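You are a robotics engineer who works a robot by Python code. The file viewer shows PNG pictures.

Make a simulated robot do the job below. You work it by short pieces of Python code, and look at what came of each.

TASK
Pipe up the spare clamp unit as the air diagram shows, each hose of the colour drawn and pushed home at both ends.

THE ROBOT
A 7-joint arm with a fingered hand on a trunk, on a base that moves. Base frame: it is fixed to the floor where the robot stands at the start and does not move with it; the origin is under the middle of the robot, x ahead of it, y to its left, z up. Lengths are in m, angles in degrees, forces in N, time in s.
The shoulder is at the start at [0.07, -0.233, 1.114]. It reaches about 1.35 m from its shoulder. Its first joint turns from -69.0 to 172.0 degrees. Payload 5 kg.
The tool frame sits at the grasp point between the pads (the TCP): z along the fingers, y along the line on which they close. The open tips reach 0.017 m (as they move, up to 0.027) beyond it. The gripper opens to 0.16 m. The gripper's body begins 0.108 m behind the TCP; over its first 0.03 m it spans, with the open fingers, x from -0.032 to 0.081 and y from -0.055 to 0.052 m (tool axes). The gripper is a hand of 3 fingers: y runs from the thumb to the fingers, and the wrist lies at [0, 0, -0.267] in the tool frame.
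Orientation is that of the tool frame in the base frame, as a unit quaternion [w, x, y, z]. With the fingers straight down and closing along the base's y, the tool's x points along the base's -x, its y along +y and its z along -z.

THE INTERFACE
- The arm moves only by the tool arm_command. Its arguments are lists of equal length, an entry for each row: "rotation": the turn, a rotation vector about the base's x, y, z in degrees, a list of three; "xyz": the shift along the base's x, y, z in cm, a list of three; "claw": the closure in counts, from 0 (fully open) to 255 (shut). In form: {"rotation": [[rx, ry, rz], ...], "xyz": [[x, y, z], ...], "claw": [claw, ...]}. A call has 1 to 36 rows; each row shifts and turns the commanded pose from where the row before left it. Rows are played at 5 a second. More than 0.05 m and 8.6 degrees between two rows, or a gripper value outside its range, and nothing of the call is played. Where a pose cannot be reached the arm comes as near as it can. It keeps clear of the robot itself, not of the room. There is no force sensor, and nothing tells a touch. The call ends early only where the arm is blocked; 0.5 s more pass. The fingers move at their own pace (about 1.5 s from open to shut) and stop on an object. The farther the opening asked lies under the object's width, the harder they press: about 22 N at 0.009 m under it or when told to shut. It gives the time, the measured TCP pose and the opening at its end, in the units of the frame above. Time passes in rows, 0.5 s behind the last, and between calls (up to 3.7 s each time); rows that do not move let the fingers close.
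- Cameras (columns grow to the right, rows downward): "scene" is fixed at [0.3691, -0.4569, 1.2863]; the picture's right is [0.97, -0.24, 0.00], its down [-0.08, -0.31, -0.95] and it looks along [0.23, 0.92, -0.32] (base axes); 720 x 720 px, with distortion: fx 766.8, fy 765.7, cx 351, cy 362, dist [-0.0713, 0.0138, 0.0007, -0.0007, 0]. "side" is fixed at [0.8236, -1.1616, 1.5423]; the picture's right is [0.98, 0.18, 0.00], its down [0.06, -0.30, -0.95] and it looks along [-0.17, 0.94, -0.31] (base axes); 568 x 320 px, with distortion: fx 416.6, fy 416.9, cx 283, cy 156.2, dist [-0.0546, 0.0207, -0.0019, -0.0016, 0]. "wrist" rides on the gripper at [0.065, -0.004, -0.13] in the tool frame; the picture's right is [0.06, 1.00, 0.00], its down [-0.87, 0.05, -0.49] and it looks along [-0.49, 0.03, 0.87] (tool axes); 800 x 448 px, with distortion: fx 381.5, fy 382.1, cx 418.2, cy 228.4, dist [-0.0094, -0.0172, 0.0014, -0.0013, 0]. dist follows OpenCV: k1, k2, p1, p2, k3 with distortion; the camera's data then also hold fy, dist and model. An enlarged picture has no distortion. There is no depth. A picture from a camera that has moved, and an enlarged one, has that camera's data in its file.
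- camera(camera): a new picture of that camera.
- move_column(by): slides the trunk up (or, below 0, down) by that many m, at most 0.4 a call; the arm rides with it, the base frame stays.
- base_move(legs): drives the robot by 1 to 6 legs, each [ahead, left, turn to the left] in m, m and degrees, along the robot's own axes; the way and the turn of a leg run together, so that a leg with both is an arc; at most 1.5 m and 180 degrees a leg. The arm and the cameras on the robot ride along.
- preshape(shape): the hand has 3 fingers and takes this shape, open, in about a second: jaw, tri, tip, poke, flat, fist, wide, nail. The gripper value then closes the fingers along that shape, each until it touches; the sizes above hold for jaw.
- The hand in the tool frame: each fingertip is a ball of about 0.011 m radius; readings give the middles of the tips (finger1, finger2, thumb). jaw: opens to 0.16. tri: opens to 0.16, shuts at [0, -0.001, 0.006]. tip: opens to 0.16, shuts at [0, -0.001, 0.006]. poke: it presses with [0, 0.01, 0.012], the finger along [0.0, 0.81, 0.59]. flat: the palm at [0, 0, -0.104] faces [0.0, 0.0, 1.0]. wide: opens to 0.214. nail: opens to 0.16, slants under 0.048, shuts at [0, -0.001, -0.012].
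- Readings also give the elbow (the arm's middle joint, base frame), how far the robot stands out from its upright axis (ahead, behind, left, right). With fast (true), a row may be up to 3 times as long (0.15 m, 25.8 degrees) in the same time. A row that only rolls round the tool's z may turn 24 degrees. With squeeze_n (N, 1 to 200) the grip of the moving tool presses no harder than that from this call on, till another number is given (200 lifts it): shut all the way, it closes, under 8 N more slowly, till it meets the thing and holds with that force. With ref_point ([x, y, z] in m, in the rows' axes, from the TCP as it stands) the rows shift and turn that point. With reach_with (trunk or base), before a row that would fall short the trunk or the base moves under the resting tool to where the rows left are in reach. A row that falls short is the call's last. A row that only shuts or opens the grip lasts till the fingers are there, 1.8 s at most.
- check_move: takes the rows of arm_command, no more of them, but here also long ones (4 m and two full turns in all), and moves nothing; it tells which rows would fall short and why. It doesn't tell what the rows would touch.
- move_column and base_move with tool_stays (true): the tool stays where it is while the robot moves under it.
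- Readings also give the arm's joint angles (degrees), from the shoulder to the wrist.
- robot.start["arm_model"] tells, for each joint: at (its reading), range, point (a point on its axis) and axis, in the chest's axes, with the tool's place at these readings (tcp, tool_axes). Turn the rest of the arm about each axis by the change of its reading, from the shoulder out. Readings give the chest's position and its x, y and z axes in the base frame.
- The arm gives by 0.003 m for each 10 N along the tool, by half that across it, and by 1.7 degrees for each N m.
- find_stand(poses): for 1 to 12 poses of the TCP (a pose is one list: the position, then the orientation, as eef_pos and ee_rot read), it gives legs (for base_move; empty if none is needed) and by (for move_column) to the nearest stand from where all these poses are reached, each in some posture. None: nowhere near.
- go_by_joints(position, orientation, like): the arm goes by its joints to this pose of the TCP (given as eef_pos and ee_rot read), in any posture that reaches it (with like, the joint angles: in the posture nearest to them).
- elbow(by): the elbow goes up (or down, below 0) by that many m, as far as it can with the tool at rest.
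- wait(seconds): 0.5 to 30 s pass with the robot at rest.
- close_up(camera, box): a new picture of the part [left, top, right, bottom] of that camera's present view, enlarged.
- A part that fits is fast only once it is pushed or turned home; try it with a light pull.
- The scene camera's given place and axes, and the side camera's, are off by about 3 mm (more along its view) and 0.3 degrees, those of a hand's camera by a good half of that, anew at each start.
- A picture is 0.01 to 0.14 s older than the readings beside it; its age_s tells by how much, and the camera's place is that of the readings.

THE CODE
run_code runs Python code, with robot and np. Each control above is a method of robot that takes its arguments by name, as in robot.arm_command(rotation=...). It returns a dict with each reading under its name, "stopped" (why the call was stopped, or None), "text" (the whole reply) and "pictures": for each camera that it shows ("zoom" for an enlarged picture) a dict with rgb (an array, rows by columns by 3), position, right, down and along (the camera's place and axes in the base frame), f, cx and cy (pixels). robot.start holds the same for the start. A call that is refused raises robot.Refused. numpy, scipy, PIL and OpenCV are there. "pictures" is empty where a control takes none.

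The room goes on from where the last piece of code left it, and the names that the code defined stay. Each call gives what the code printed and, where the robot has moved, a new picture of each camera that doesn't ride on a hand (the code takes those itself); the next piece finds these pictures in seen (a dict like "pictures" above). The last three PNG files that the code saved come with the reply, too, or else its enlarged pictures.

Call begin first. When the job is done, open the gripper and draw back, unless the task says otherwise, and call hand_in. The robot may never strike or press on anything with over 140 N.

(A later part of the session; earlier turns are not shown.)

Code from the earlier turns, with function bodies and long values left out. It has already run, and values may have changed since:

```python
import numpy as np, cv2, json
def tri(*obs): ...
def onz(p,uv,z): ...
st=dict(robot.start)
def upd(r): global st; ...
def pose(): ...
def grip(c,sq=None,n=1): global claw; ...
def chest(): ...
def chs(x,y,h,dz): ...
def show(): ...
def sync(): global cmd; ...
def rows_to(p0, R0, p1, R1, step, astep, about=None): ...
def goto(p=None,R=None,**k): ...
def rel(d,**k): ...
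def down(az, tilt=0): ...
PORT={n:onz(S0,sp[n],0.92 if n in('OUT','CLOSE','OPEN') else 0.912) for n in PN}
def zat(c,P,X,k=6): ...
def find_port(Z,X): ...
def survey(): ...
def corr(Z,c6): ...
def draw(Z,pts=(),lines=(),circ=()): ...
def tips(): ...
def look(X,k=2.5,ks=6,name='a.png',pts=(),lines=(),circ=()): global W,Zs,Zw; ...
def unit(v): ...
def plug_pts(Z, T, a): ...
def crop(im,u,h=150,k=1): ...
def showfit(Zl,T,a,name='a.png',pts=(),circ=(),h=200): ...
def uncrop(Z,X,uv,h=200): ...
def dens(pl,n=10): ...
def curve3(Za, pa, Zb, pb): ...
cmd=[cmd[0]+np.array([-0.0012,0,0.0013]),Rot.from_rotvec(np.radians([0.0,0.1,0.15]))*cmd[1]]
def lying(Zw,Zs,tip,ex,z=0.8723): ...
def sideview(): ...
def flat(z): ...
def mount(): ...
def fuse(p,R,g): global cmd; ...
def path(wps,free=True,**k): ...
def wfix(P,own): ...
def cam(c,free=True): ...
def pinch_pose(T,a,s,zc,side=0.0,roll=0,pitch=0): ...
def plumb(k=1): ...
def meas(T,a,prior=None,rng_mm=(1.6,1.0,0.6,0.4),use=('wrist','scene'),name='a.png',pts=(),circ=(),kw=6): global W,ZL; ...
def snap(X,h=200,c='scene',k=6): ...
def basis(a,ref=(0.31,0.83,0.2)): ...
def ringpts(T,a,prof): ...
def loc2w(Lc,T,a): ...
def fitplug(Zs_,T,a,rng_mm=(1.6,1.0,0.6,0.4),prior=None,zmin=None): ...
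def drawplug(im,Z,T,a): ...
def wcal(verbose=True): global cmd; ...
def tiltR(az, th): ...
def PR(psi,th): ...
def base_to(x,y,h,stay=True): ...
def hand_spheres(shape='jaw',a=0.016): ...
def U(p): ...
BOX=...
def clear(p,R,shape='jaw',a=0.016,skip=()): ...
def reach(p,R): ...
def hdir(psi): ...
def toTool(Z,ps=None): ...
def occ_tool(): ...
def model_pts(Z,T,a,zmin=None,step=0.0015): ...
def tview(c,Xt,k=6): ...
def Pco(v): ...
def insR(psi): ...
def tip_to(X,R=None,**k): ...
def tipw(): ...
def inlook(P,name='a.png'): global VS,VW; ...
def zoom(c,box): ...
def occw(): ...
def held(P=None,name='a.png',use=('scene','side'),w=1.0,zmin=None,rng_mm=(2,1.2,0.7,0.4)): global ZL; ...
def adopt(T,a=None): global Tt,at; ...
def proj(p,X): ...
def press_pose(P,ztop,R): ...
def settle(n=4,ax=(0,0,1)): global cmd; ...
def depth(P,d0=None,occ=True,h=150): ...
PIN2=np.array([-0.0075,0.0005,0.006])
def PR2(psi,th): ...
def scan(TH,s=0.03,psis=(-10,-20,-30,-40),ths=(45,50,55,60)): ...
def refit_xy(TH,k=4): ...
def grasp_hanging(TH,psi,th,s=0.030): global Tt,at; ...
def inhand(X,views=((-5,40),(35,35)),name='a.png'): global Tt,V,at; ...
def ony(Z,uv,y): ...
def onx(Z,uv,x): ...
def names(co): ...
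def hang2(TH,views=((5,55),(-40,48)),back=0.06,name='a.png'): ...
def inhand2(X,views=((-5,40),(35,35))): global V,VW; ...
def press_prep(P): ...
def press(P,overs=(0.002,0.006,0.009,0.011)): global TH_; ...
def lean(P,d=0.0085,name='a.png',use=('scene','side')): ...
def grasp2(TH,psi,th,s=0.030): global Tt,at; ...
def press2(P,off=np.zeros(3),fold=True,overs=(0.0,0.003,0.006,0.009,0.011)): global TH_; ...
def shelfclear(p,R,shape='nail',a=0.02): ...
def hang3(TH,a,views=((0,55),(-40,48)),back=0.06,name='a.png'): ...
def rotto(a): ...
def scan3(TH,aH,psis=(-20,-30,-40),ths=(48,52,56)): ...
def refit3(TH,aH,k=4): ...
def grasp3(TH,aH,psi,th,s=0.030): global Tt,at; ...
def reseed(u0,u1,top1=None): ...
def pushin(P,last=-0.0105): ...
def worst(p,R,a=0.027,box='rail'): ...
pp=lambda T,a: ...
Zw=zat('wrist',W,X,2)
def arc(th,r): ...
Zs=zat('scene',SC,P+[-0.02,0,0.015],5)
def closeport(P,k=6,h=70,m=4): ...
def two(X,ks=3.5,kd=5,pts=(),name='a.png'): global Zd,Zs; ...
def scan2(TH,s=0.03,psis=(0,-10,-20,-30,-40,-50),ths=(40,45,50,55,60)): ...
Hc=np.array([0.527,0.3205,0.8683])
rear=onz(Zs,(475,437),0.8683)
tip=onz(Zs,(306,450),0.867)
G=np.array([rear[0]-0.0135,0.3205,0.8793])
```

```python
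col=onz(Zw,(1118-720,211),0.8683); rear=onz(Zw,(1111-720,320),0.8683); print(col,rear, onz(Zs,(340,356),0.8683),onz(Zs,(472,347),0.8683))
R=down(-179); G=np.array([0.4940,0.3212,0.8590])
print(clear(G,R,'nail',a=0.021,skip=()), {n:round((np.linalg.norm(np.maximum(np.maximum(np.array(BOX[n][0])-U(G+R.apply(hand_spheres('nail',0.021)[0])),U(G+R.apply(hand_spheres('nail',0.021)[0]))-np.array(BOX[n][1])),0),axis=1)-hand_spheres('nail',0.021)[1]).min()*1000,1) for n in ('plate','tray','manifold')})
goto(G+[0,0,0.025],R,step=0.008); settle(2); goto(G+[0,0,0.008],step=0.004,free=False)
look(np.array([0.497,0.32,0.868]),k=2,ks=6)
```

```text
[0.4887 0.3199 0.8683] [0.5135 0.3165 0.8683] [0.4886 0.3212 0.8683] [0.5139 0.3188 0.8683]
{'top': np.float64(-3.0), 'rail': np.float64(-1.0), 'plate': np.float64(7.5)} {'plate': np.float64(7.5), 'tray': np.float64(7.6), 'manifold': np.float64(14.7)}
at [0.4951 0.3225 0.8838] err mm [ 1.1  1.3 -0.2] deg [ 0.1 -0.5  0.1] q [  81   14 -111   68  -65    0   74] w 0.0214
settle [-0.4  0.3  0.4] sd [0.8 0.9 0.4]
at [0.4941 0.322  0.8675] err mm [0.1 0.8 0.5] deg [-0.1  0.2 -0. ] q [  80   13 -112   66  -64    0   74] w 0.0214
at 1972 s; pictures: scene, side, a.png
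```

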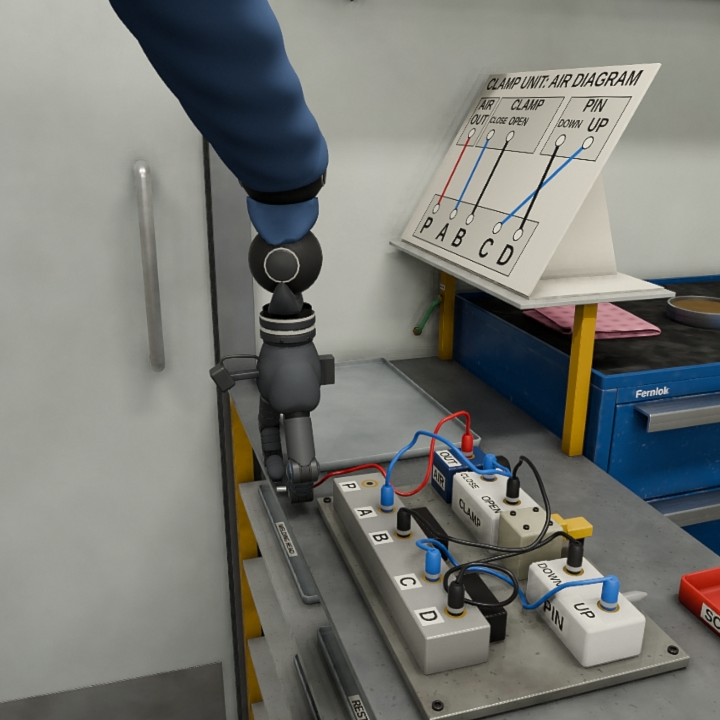

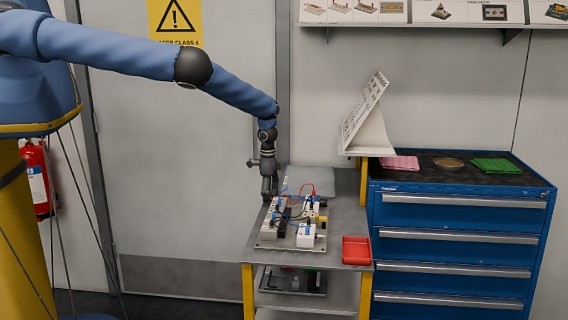

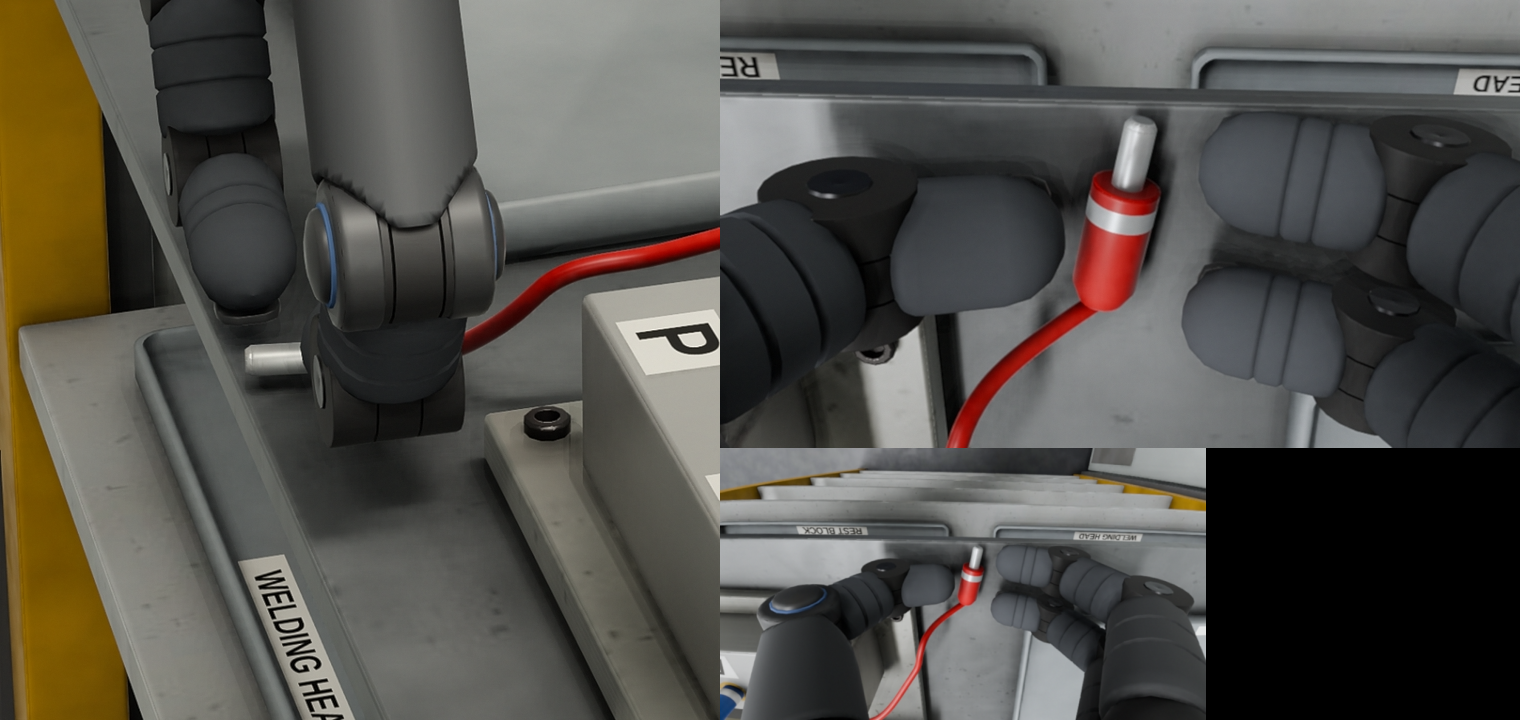

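```python
R=down(-180); G=np.array([0.4985,0.3188,0.8590])
goto(G+[0,0,0.007],R,step=0.003,free=False); goto(G+[0,0,0.0003],step=0.002,free=False)
grip(255,sq=6,n=3); print(st['fingertips'],np.round((pose()[0]-cmd[0])*1000,1))
goto(G+[0,0,0.02],step=0.004); print(st['fingertips'])
look(cmd[0]+[0,0,0.008],k=2,ks=6)
```

```text
at [0.4987 0.3192 0.8647] err mm [ 0.2  0.4 -1.3] deg [-0.1 -0.  -0.2] q [  80   13 -112   65  -64    1   74] w 0.0214
at [0.4987 0.3191 0.859 ] err mm [ 0.2  0.3 -0.3] deg [-0.1 -0.  -0.1] q [  80   13 -112   65  -64    1   74] w 0.0214
[[0.0145, 0.0128, -0.0113], [-0.0141, 0.0127, -0.0126], [0.0004, -0.0158, -0.0133]] [ 0.4  0.1 -0.4]
at [0.4988 0.3197 0.8792] err mm [0.3 0.9 0.2] deg [-0.1 -0.  -0.2] q [  81   14 -111   66  -65    1   74] w 0.0074
[[0.0145, 0.0128, -0.0113], [-0.0141, 0.0127, -0.0126], [0.0004, -0.0158, -0.0133]]
at 1977 s; pictures: scene, side, a.png
```

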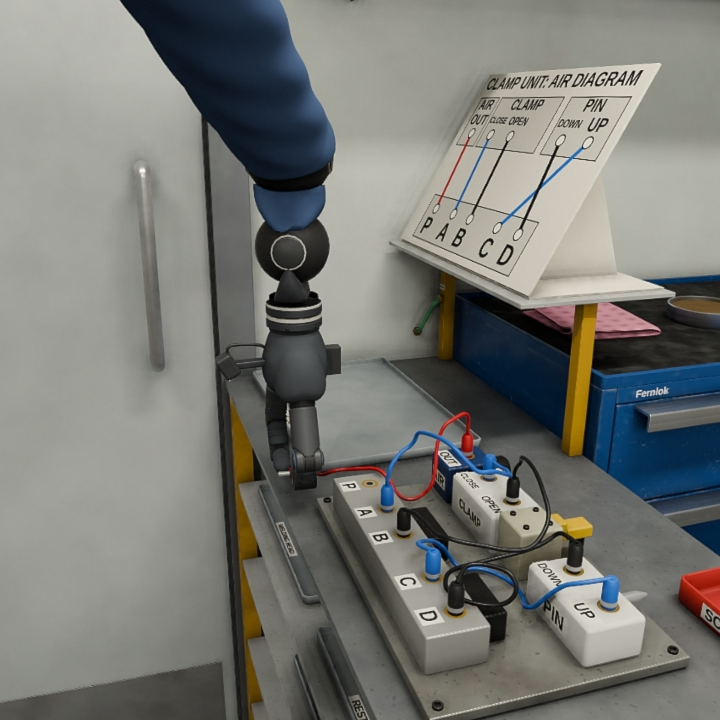

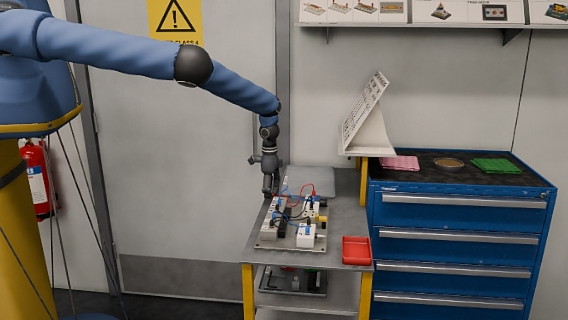

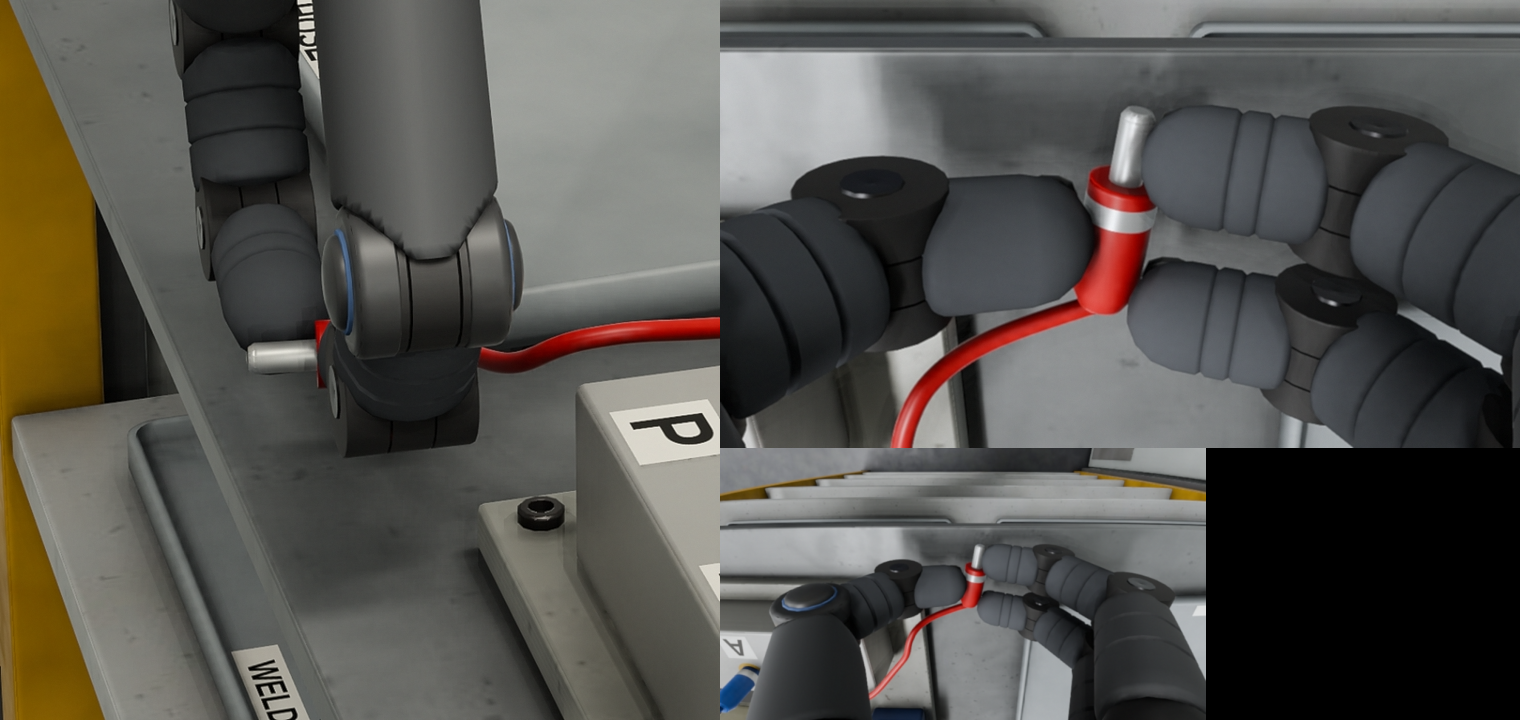

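```python
grip(255,sq=10,n=2)
A0=np.array(PORT['OUT'])+[0,0,0.0256]; ro=np.array([0.015,-0.002,0.009]); dr=unit(np.array([-1,0.06,-0.04]))
goto([0.48,0.30,0.92],step=0.008)
goto(A0+dr*0.265-ro,step=0.008); two(np.array([0.54,0.26,0.93]),ks=2.4,kd=5,name='b.png')
goto(A0+dr*0.285-ro,step=0.004); two(np.array([0.54,0.26,0.93]),ks=2.4,kd=5); print(st['fingertips'])
```

```text
at [0.4815 0.2992 0.9191] err mm [ 1.5 -0.8 -0.9] deg [ 0.1 -0.1 -0.1] q [  84   18 -110   74  -67    0   78] w 0.0053
at [0.3975 0.2748 0.9241] err mm [-0.6  0.3 -0.3] deg [-0.1 -0.1 -0.1] q [  84   22 -110   89  -68   -6   87] w 0.0049
at [0.3791 0.2765 0.9227] err mm [ 0.9  0.8 -0.9] deg [-0.   0.1 -0. ] q [  83   22 -109   91  -68   -7   89] w 0.0053
[[0.0157, 0.0123, -0.0121], [-0.0148, 0.0111, -0.012], [-0.0001, -0.0148, -0.0133]]
at 1984 s; pictures: scene, side, b.png, a.png
```

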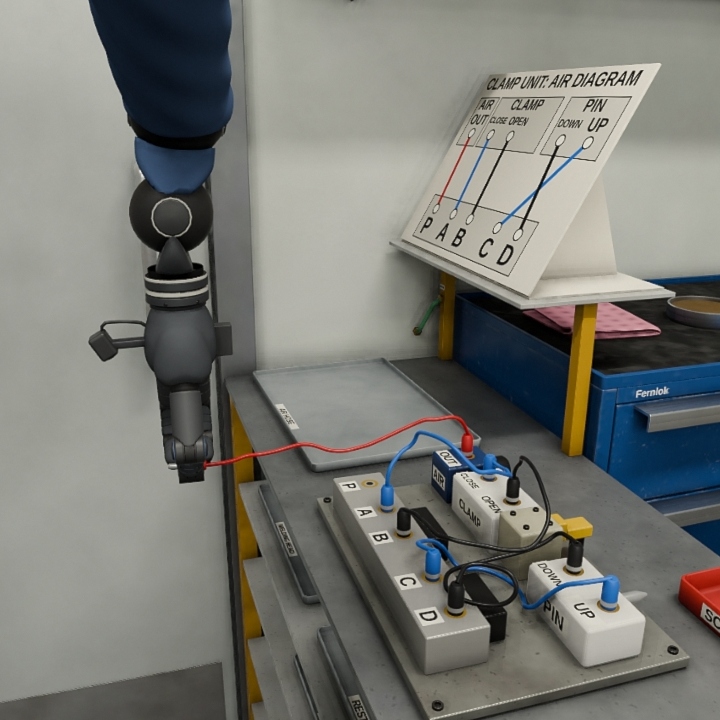

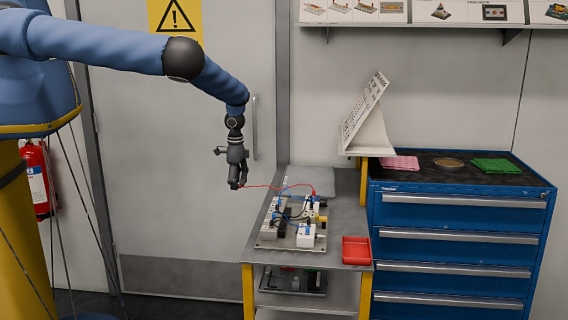

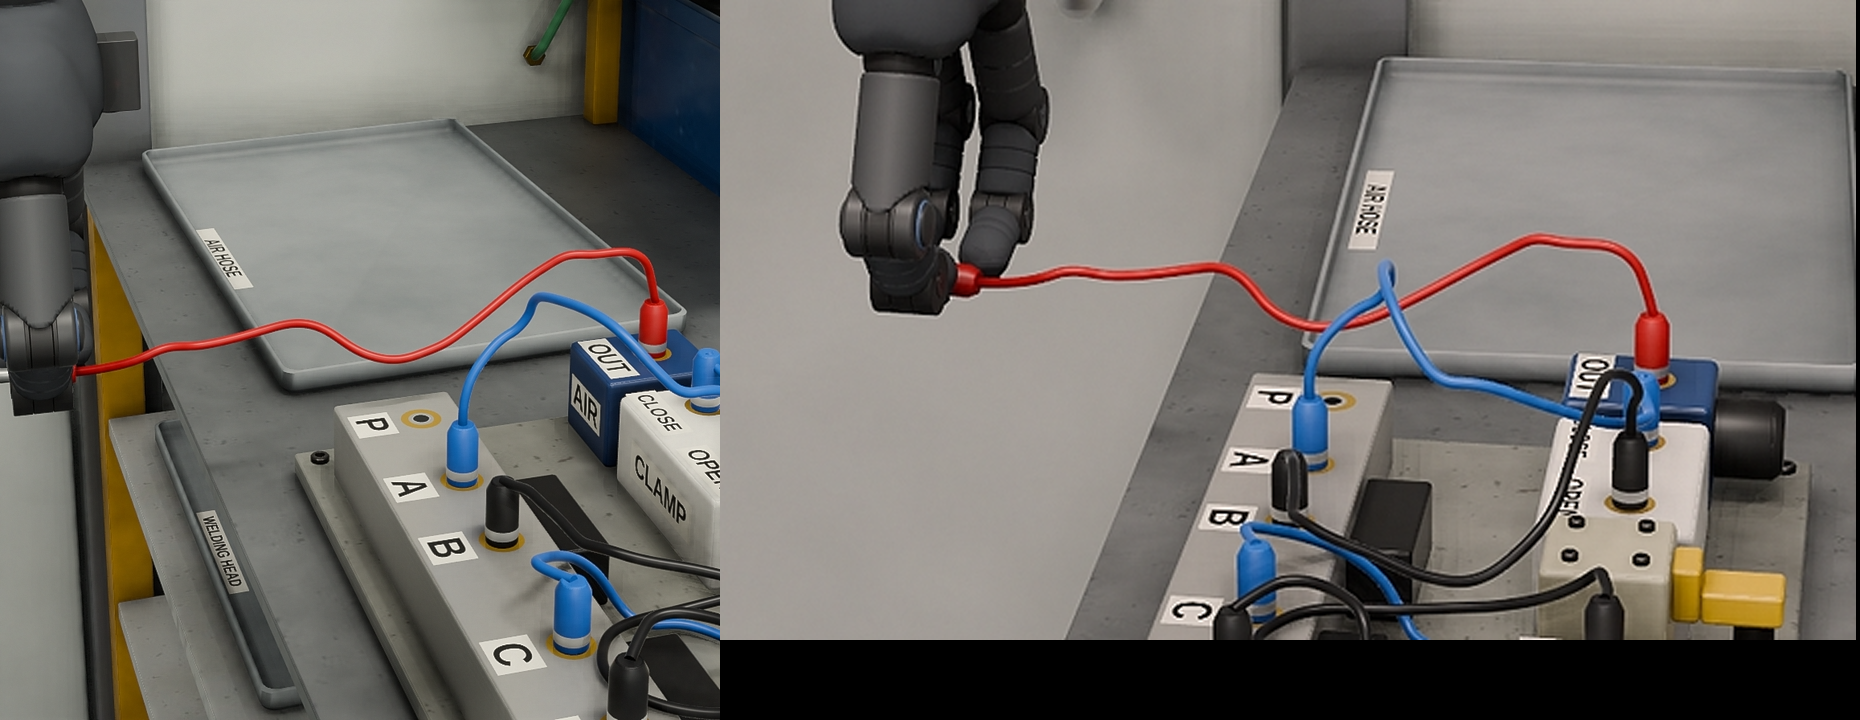

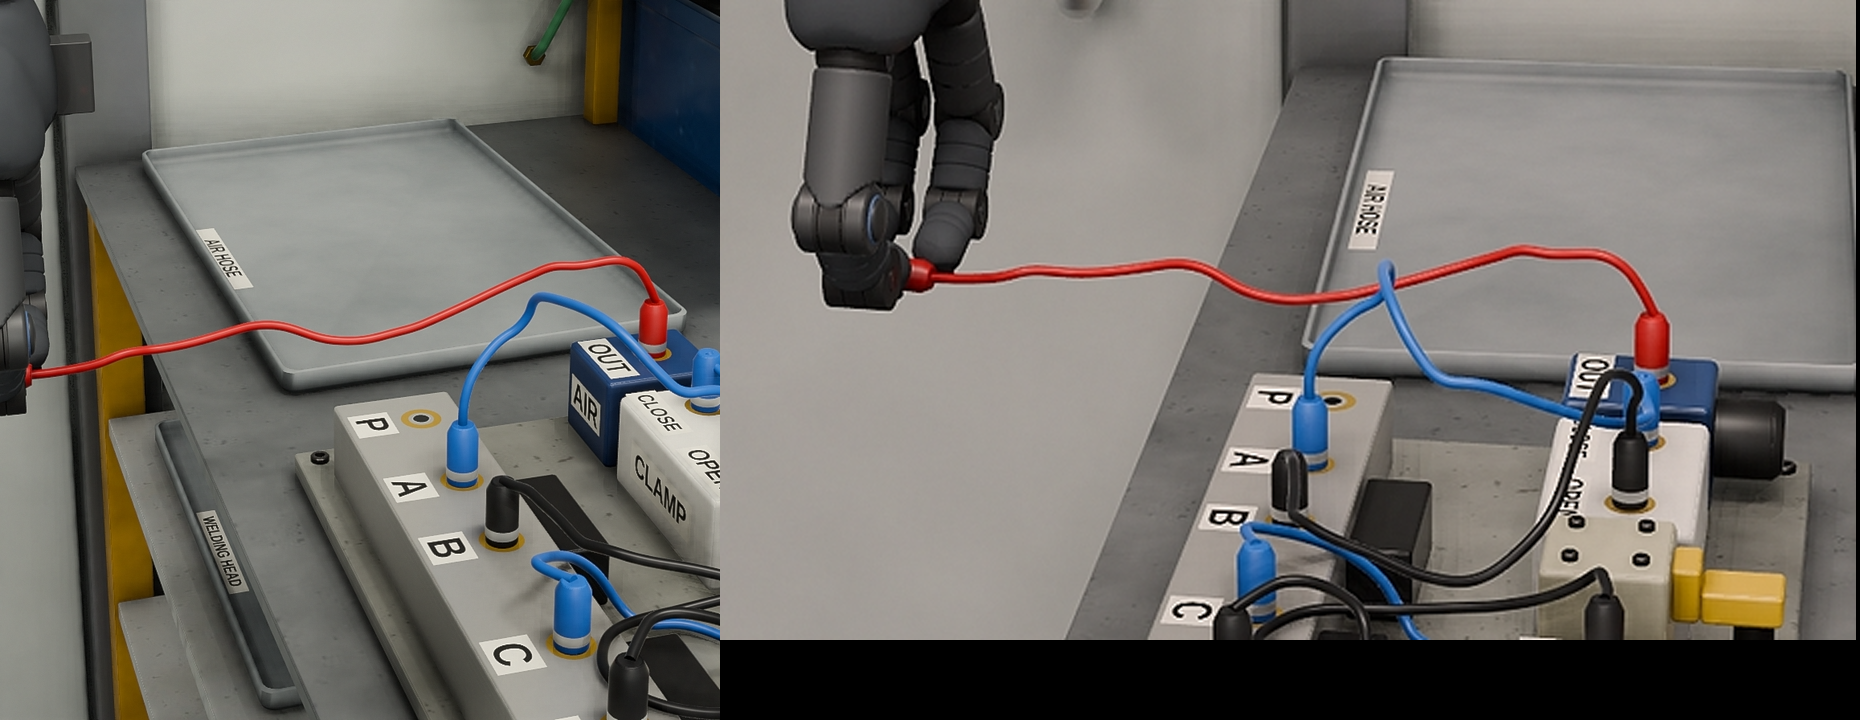

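```python
goto(A0+dr*0.297-ro,step=0.003,free=False); two(np.array([0.53,0.26,0.93]),ks=2.2,kd=5,name='b.png')
goto(A0+dr*0.302-ro,step=0.002,free=False); two(np.array([0.53,0.26,0.93]),ks=2.2,kd=5); print(st['fingertips']); depth(np.array(PORT['OUT']));
```

```text
at [0.3671 0.2767 0.9243] err mm [0.9 0.3 1.2] deg [-0.  0. -0.] q [  84   22 -110   93  -68   -7   91] w 0.0052
at [0.3612 0.2767 0.9225] err mm [-0.   0.  -0.4] deg [-0.  0. -0.] q [  84   22 -110   94  -68   -8   91] w 0.0048
[[0.0151, 0.0119, -0.0135], [-0.0148, 0.0111, -0.012], [-0.0001, -0.0148, -0.0133]]
depth 13.6 (score 10.9)
at 1986 s; pictures: scene, side, b.png, a.png
```

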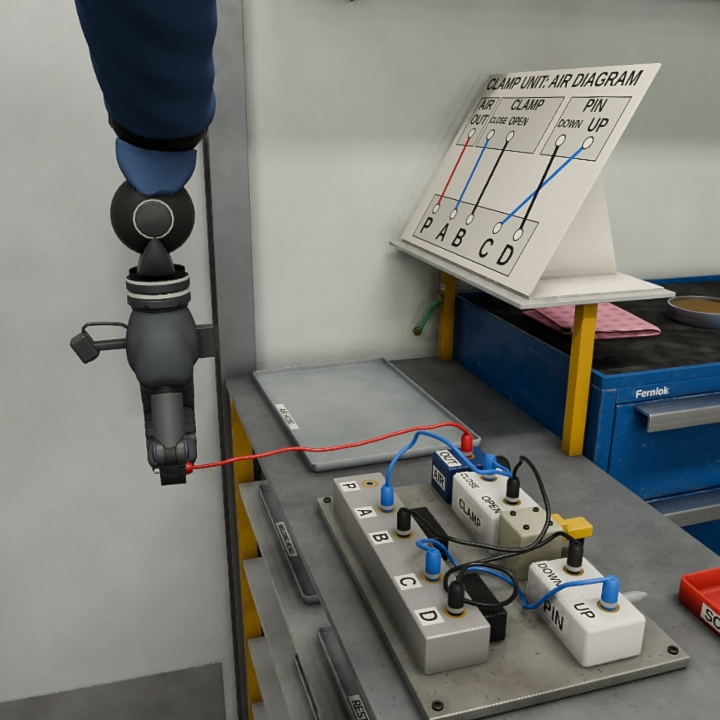

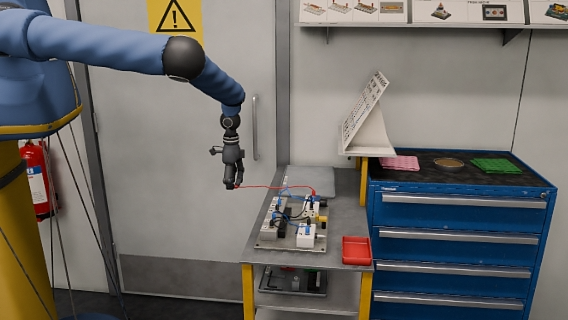

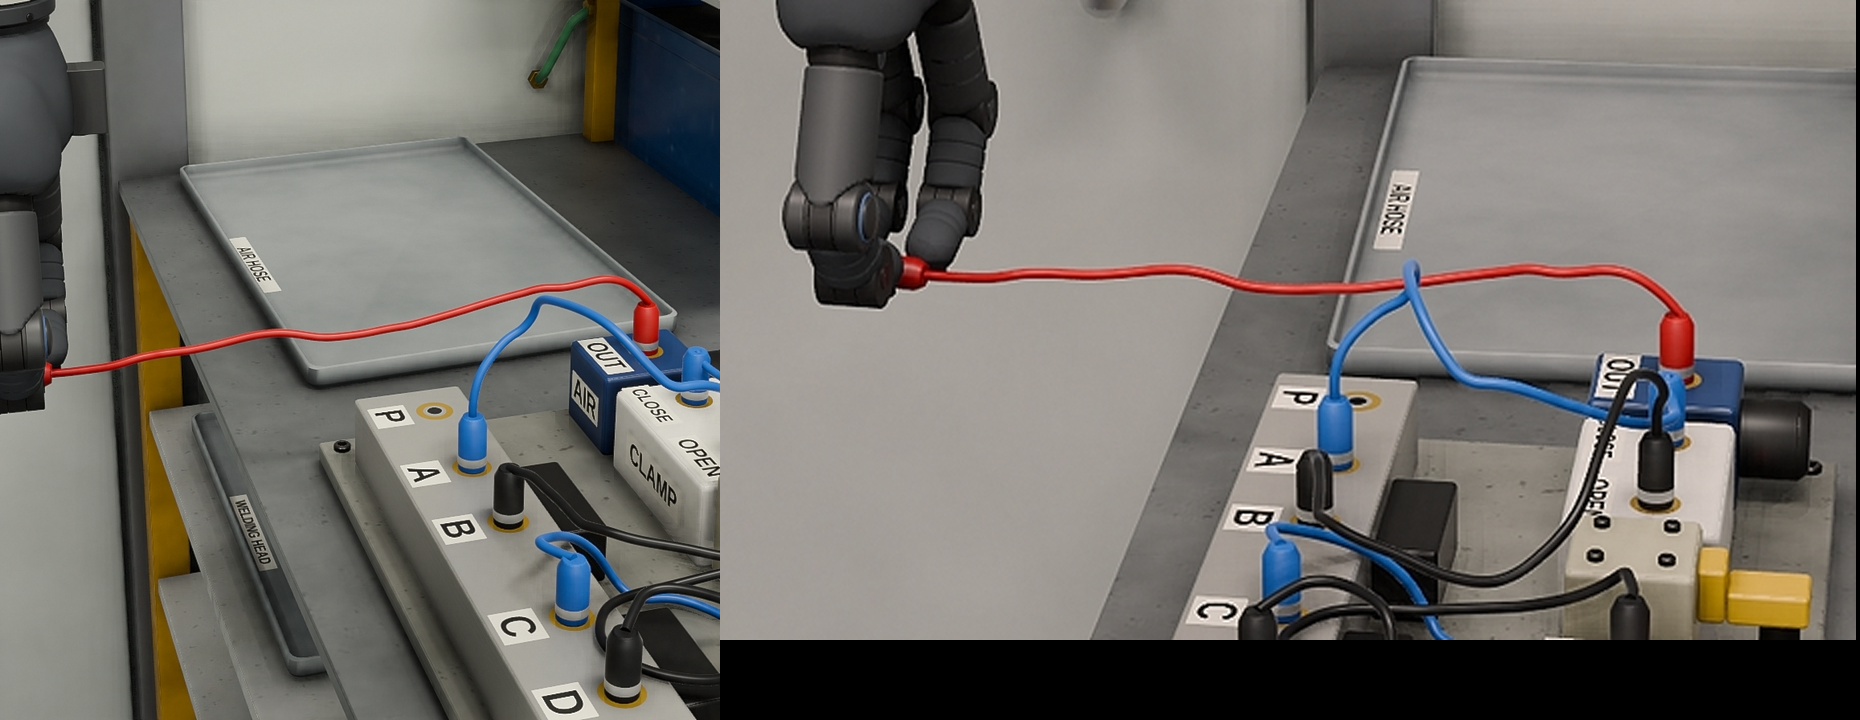

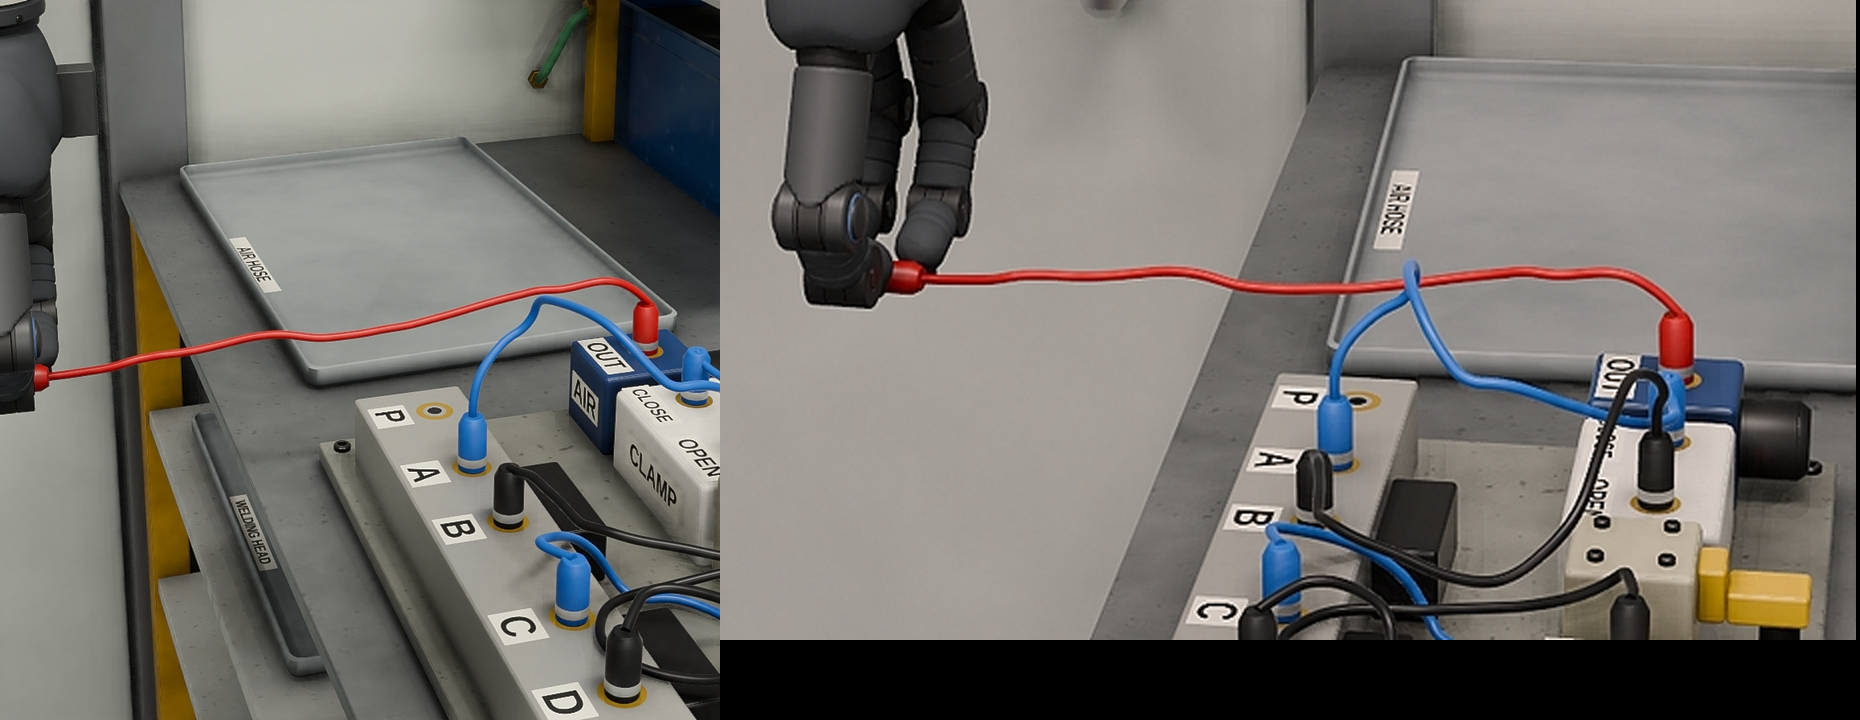

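```python
ro=np.array([0.020,-0.002,0.009]); E=np.array([0.4755,0.277,0.862])
pts=[A0+dr*0.292-ro]+[E+0.073*np.array([-np.cos(np.radians(t)),0,-np.sin(np.radians(t))])-ro for t in (-20,0,20,40,60)]
print(np.round(pts,3),clear(pts[-1],cmd[1],'nail',a=0.025))
path([(p,None) for p in pts],step=0.006)
two(np.array([0.53,0.27,0.87]),ks=2.2,kd=5,name='b.png')
for c in (245,235,215): grip(c)
upd(robot.wait(seconds=1)); two(np.array([0.53,0.27,0.87]),ks=2.2,kd=5)
```

```text
[[0.366 0.276 0.923]
 [0.387 0.279 0.878]
 [0.382 0.279 0.853]
 [0.387 0.279 0.828]
 [0.4   0.279 0.806]
 [0.419 0.279 0.79 ]] {'top': np.float64(24.2), 'rail': np.float64(30.4), 'manifold': np.float64(60.4)}
at [0.4191 0.2802 0.79  ] err mm [0.1 1.2 0.2] deg [-0.  0. -0.] q [  76   17 -114   75  -60   -7   79] w 0.0028
at 1997 s; pictures: scene, side, b.png, a.png
```

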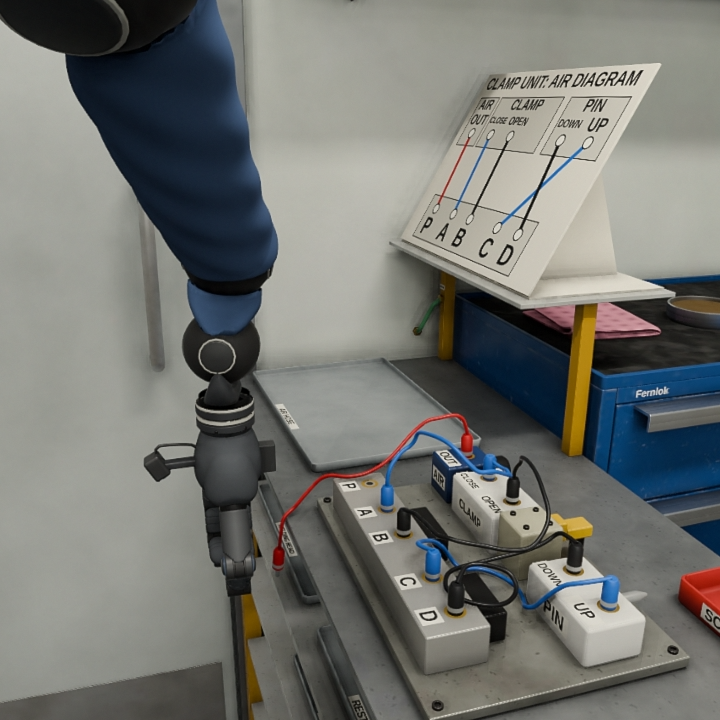

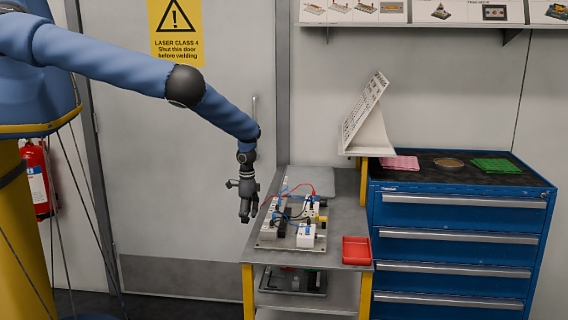

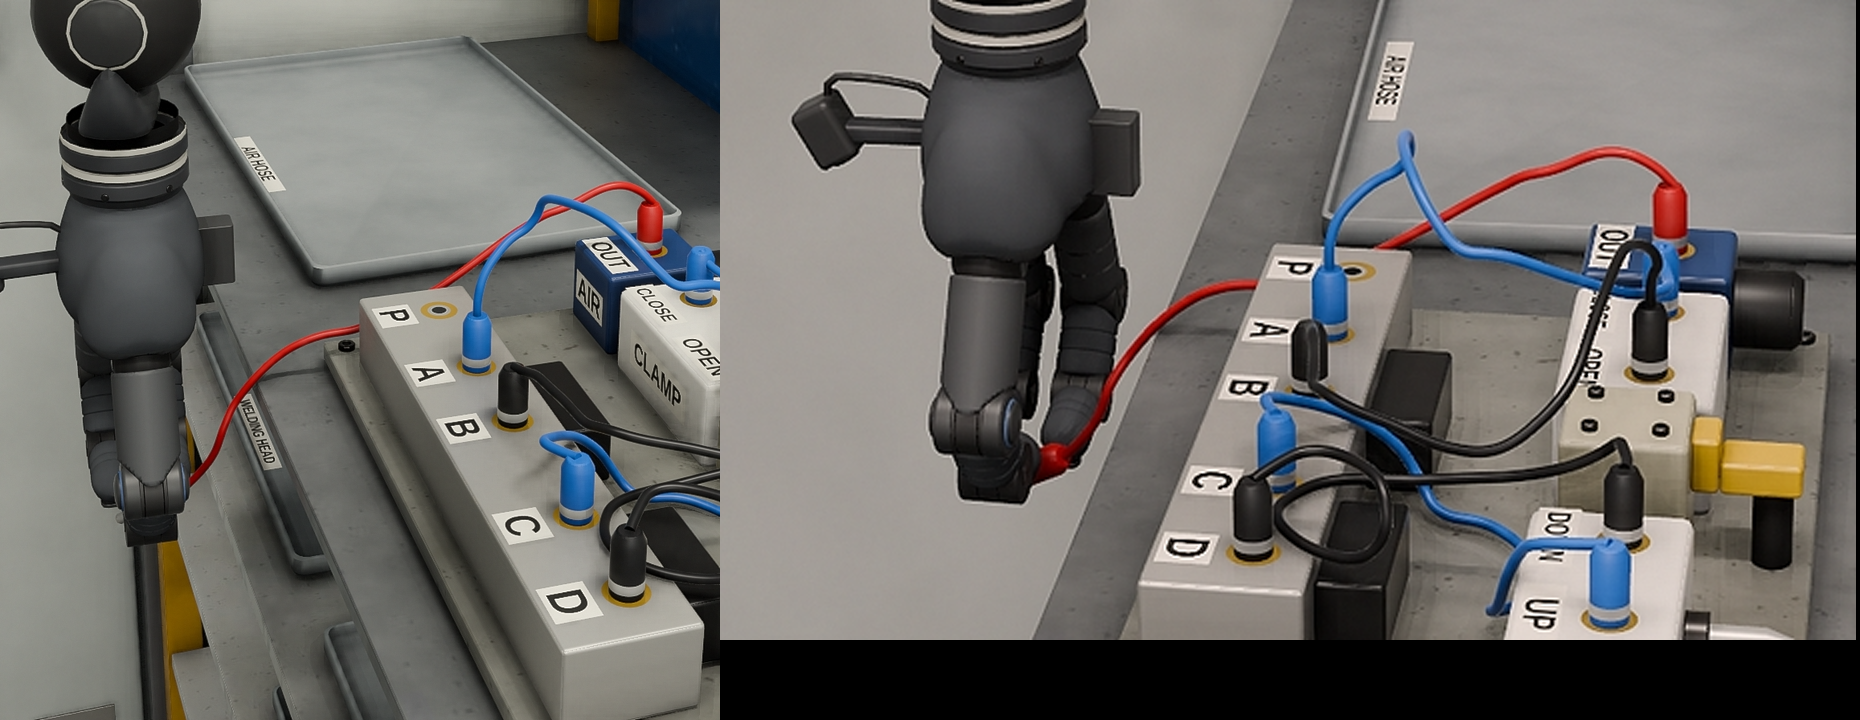

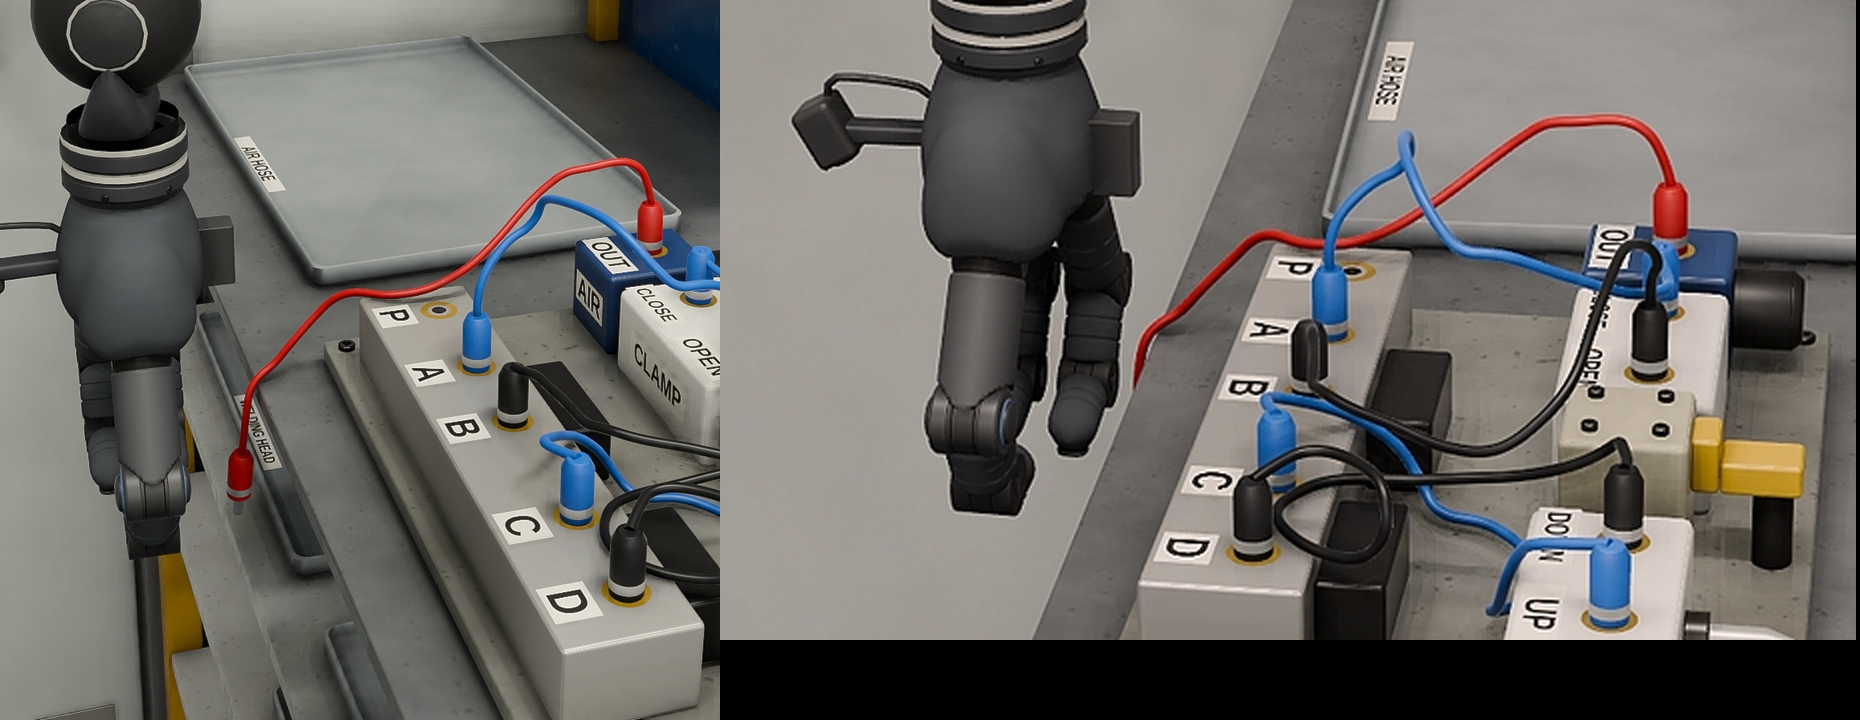

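```python
path([([0.40,0.28,0.80],None),([0.40,0.28,0.97],None)],step=0.012)
upd(robot.preshape(shape='jaw')); grip(203,sq=200)
goto([0.40,0.28,0.98],down(-90),astep=7); goto([0.40,0.28,0.98],down(0),astep=7); goto([0.39,0.30,0.95],PR2(-40,50),astep=5)
goto([0.395,0.31,0.825],step=0.012); settle(2)
look(np.array([0.468,0.27,0.80]),k=2,ks=6)
```

```text
at [0.4    0.2797 0.9696] err mm [ 0.  -0.3 -0.4] deg [-0.  0. -0.] q [  86   22 -108   91  -70   -4   89] w 0.0245
at [0.4    0.2793 0.979 ] err mm [ 0.  -0.7 -1. ] deg [ 0.   0.2 -0. ] q [  94   19 -121   93  -61    2    3] w 0.0319
at [0.3996 0.2789 0.9794] err mm [-0.4 -1.1 -0.6] deg [-0.1  0.1  0.3] q [  98   16 -128   94  -54    6  -84] w 0.0319
at [0.3901 0.3012 0.9497] err mm [ 0.1  1.2 -0.3] deg [0.1 0.  0.3] q [  94  -18 -144   80  -84   -2  -50] w 0.0319
at [0.3943 0.3108 0.8255] err mm [-0.7  0.8  0.5] deg [-0.2 -0.1  0.1] q [  78  -20 -147   62  -84   -8  -56] w 0.0319
settle [ 0.6 -0.  -0.1] sd [0.2 0.7 0.1]
at 2016 s; pictures: scene, side, a.png
```

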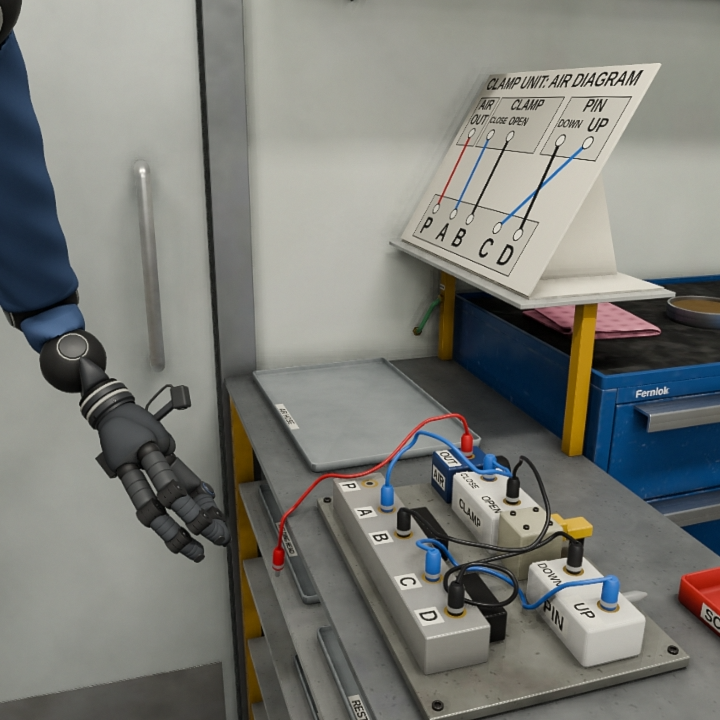

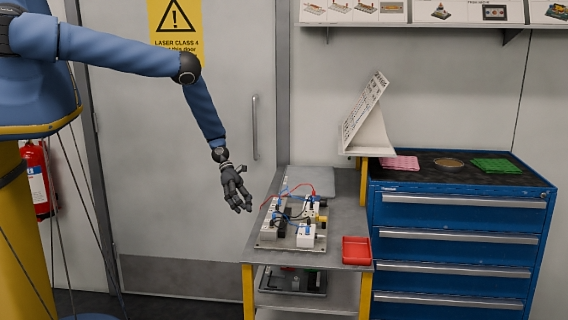

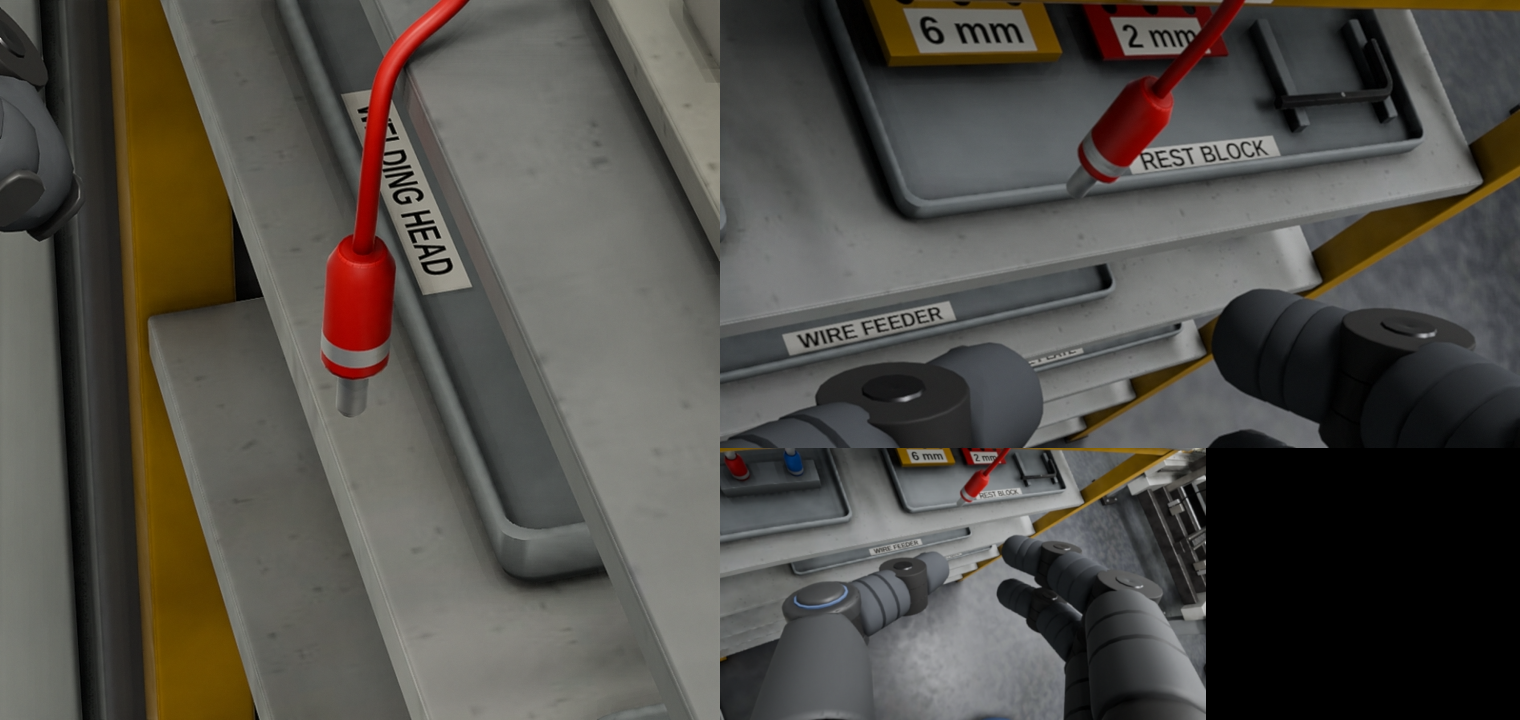

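```python
TH,e=tri((Zs,(351,411)),(Zw,(1076-720,190))); top,e2=tri((Zs,(362,247)),(Zw,(1159-720,92))); print(TH,e,top,e2)
aH=unit(top-TH)
for psi in (-30,-40,-50,-60,-70,-80):
    row=[]
    for th in (40,45,50,55,60,65):
        R=PR2(psi,th); p=TH+aH*0.03-R.apply(PIN2); c=clear(p,R,a=0.027); k=list(c)[0]
        row.append('%d:%s %.0f'%(th,k,c[k]))
    print(psi,row)
```

```text
[0.4654 0.2763 0.7838] [0.0006 0.0006] [0.4678 0.2713 0.8222] [0.0008 0.0008]
-30 ['40:rail -9', '45:rail -7', '50:rail -6', '55:rail -4', '60:top -2', '65:top -0']
-40 ['40:rail -10', '45:rail -8', '50:rail -6', '55:rail -4', '60:rail -2', '65:rail 1']
-50 ['40:rail -17', '45:rail -17', '50:rail -17', '55:rail -13', '60:rail -8', '65:rail -4']
-60 ['40:rail -17', '45:rail -17', '50:rail -17', '55:rail -16', '60:rail -16', '65:rail -14']
-70 ['40:rail -17', '45:rail -17', '50:rail -17', '55:rail -16', '60:rail -16', '65:top -21']
-80 ['40:rail -17', '45:rail -17', '50:rail -16', '55:rail -16', '60:top -20', '65:top -31']
at 2016 s; pictures: none, as the robot has not moved
```

```python
for z in (0.80,0.79,0.78,0.77,0.76):
    row=[]
    for x in (0.445,0.452,0.459,0.466,0.472):
        best=max((list(clear(np.array([x,0.276,z+0.03])-PR2(psi,th).apply(PIN2),PR2(psi,th),a=a_).values())[0],psi,th) for psi in (-10,-20,-30,-35,-40,-45) for th in (52,) for a_ in (0.027,))
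        row.append('%.3f:%.0f(%d)'%(x,best[0],best[1]))
    print(z,row)
R=PR2(-38,52); p=TH+aH*0.03-R.apply(PIN2)
for a_ in (0.027,0.023,0.020,0.002): print(a_,worst(p,R,a_),worst(p,R,a_,'top'))
```

```text
0.8 ['0.445:12(-35)', '0.452:5(-35)', '0.459:-2(-35)', '0.466:-9(-35)', '0.472:-11(-10)']
0.79 ['0.445:13(-35)', '0.452:6(-35)', '0.459:0(-35)', '0.466:-5(-35)', '0.472:-10(-35)']
0.78 ['0.445:18(-35)', '0.452:12(-35)', '0.459:5(-35)', '0.466:-2(-35)', '0.472:-8(-35)']
0.77 ['0.445:20(-40)', '0.452:14(-40)', '0.459:7(-40)', '0.466:-0(-40)', '0.472:-4(-45)']
0.76 ['0.445:22(-40)', '0.452:16(-40)', '0.459:11(-45)', '0.466:5(-45)', '0.472:-0(-45)']
0.027 [([0.0, -48.0, -27.0], np.float64(-4.0)), ([0.0, -54.0, -37.0], np.float64(-3.5))] [([15.0, 34.0, 0.0], np.float64(-1.6)), ([15.0, 41.0, -6.0], np.float64(1.0))]
0.023 [([0.0, -44.0, -27.0], np.float64(-3.8)), ([0.0, -37.0, -17.0], np.float64(-3.6))] [([15.0, 30.0, 0.0], np.float64(-1.5)), ([15.0, 37.0, -6.0], np.float64(-0.4))]
0.02 [([15.0, 20.0, 6.0], np.float64(-4.6)), ([0.0, -34.0, -17.0], np.float64(-3.6))] [([15.0, 34.0, -6.0], np.float64(-1.3)), ([15.0, 27.0, 0.0], np.float64(-1.0))]
0.002 [([15.0, 2.0, 6.0], np.float64(-11.0)), ([15.0, 9.0, 0.0], np.float64(-6.6))] [([15.0, 23.0, -12.0], np.float64(-2.9)), ([15.0, 16.0, -6.0], np.float64(-1.6))]
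at 2016 s; pictures: none, as the robot has not moved
```

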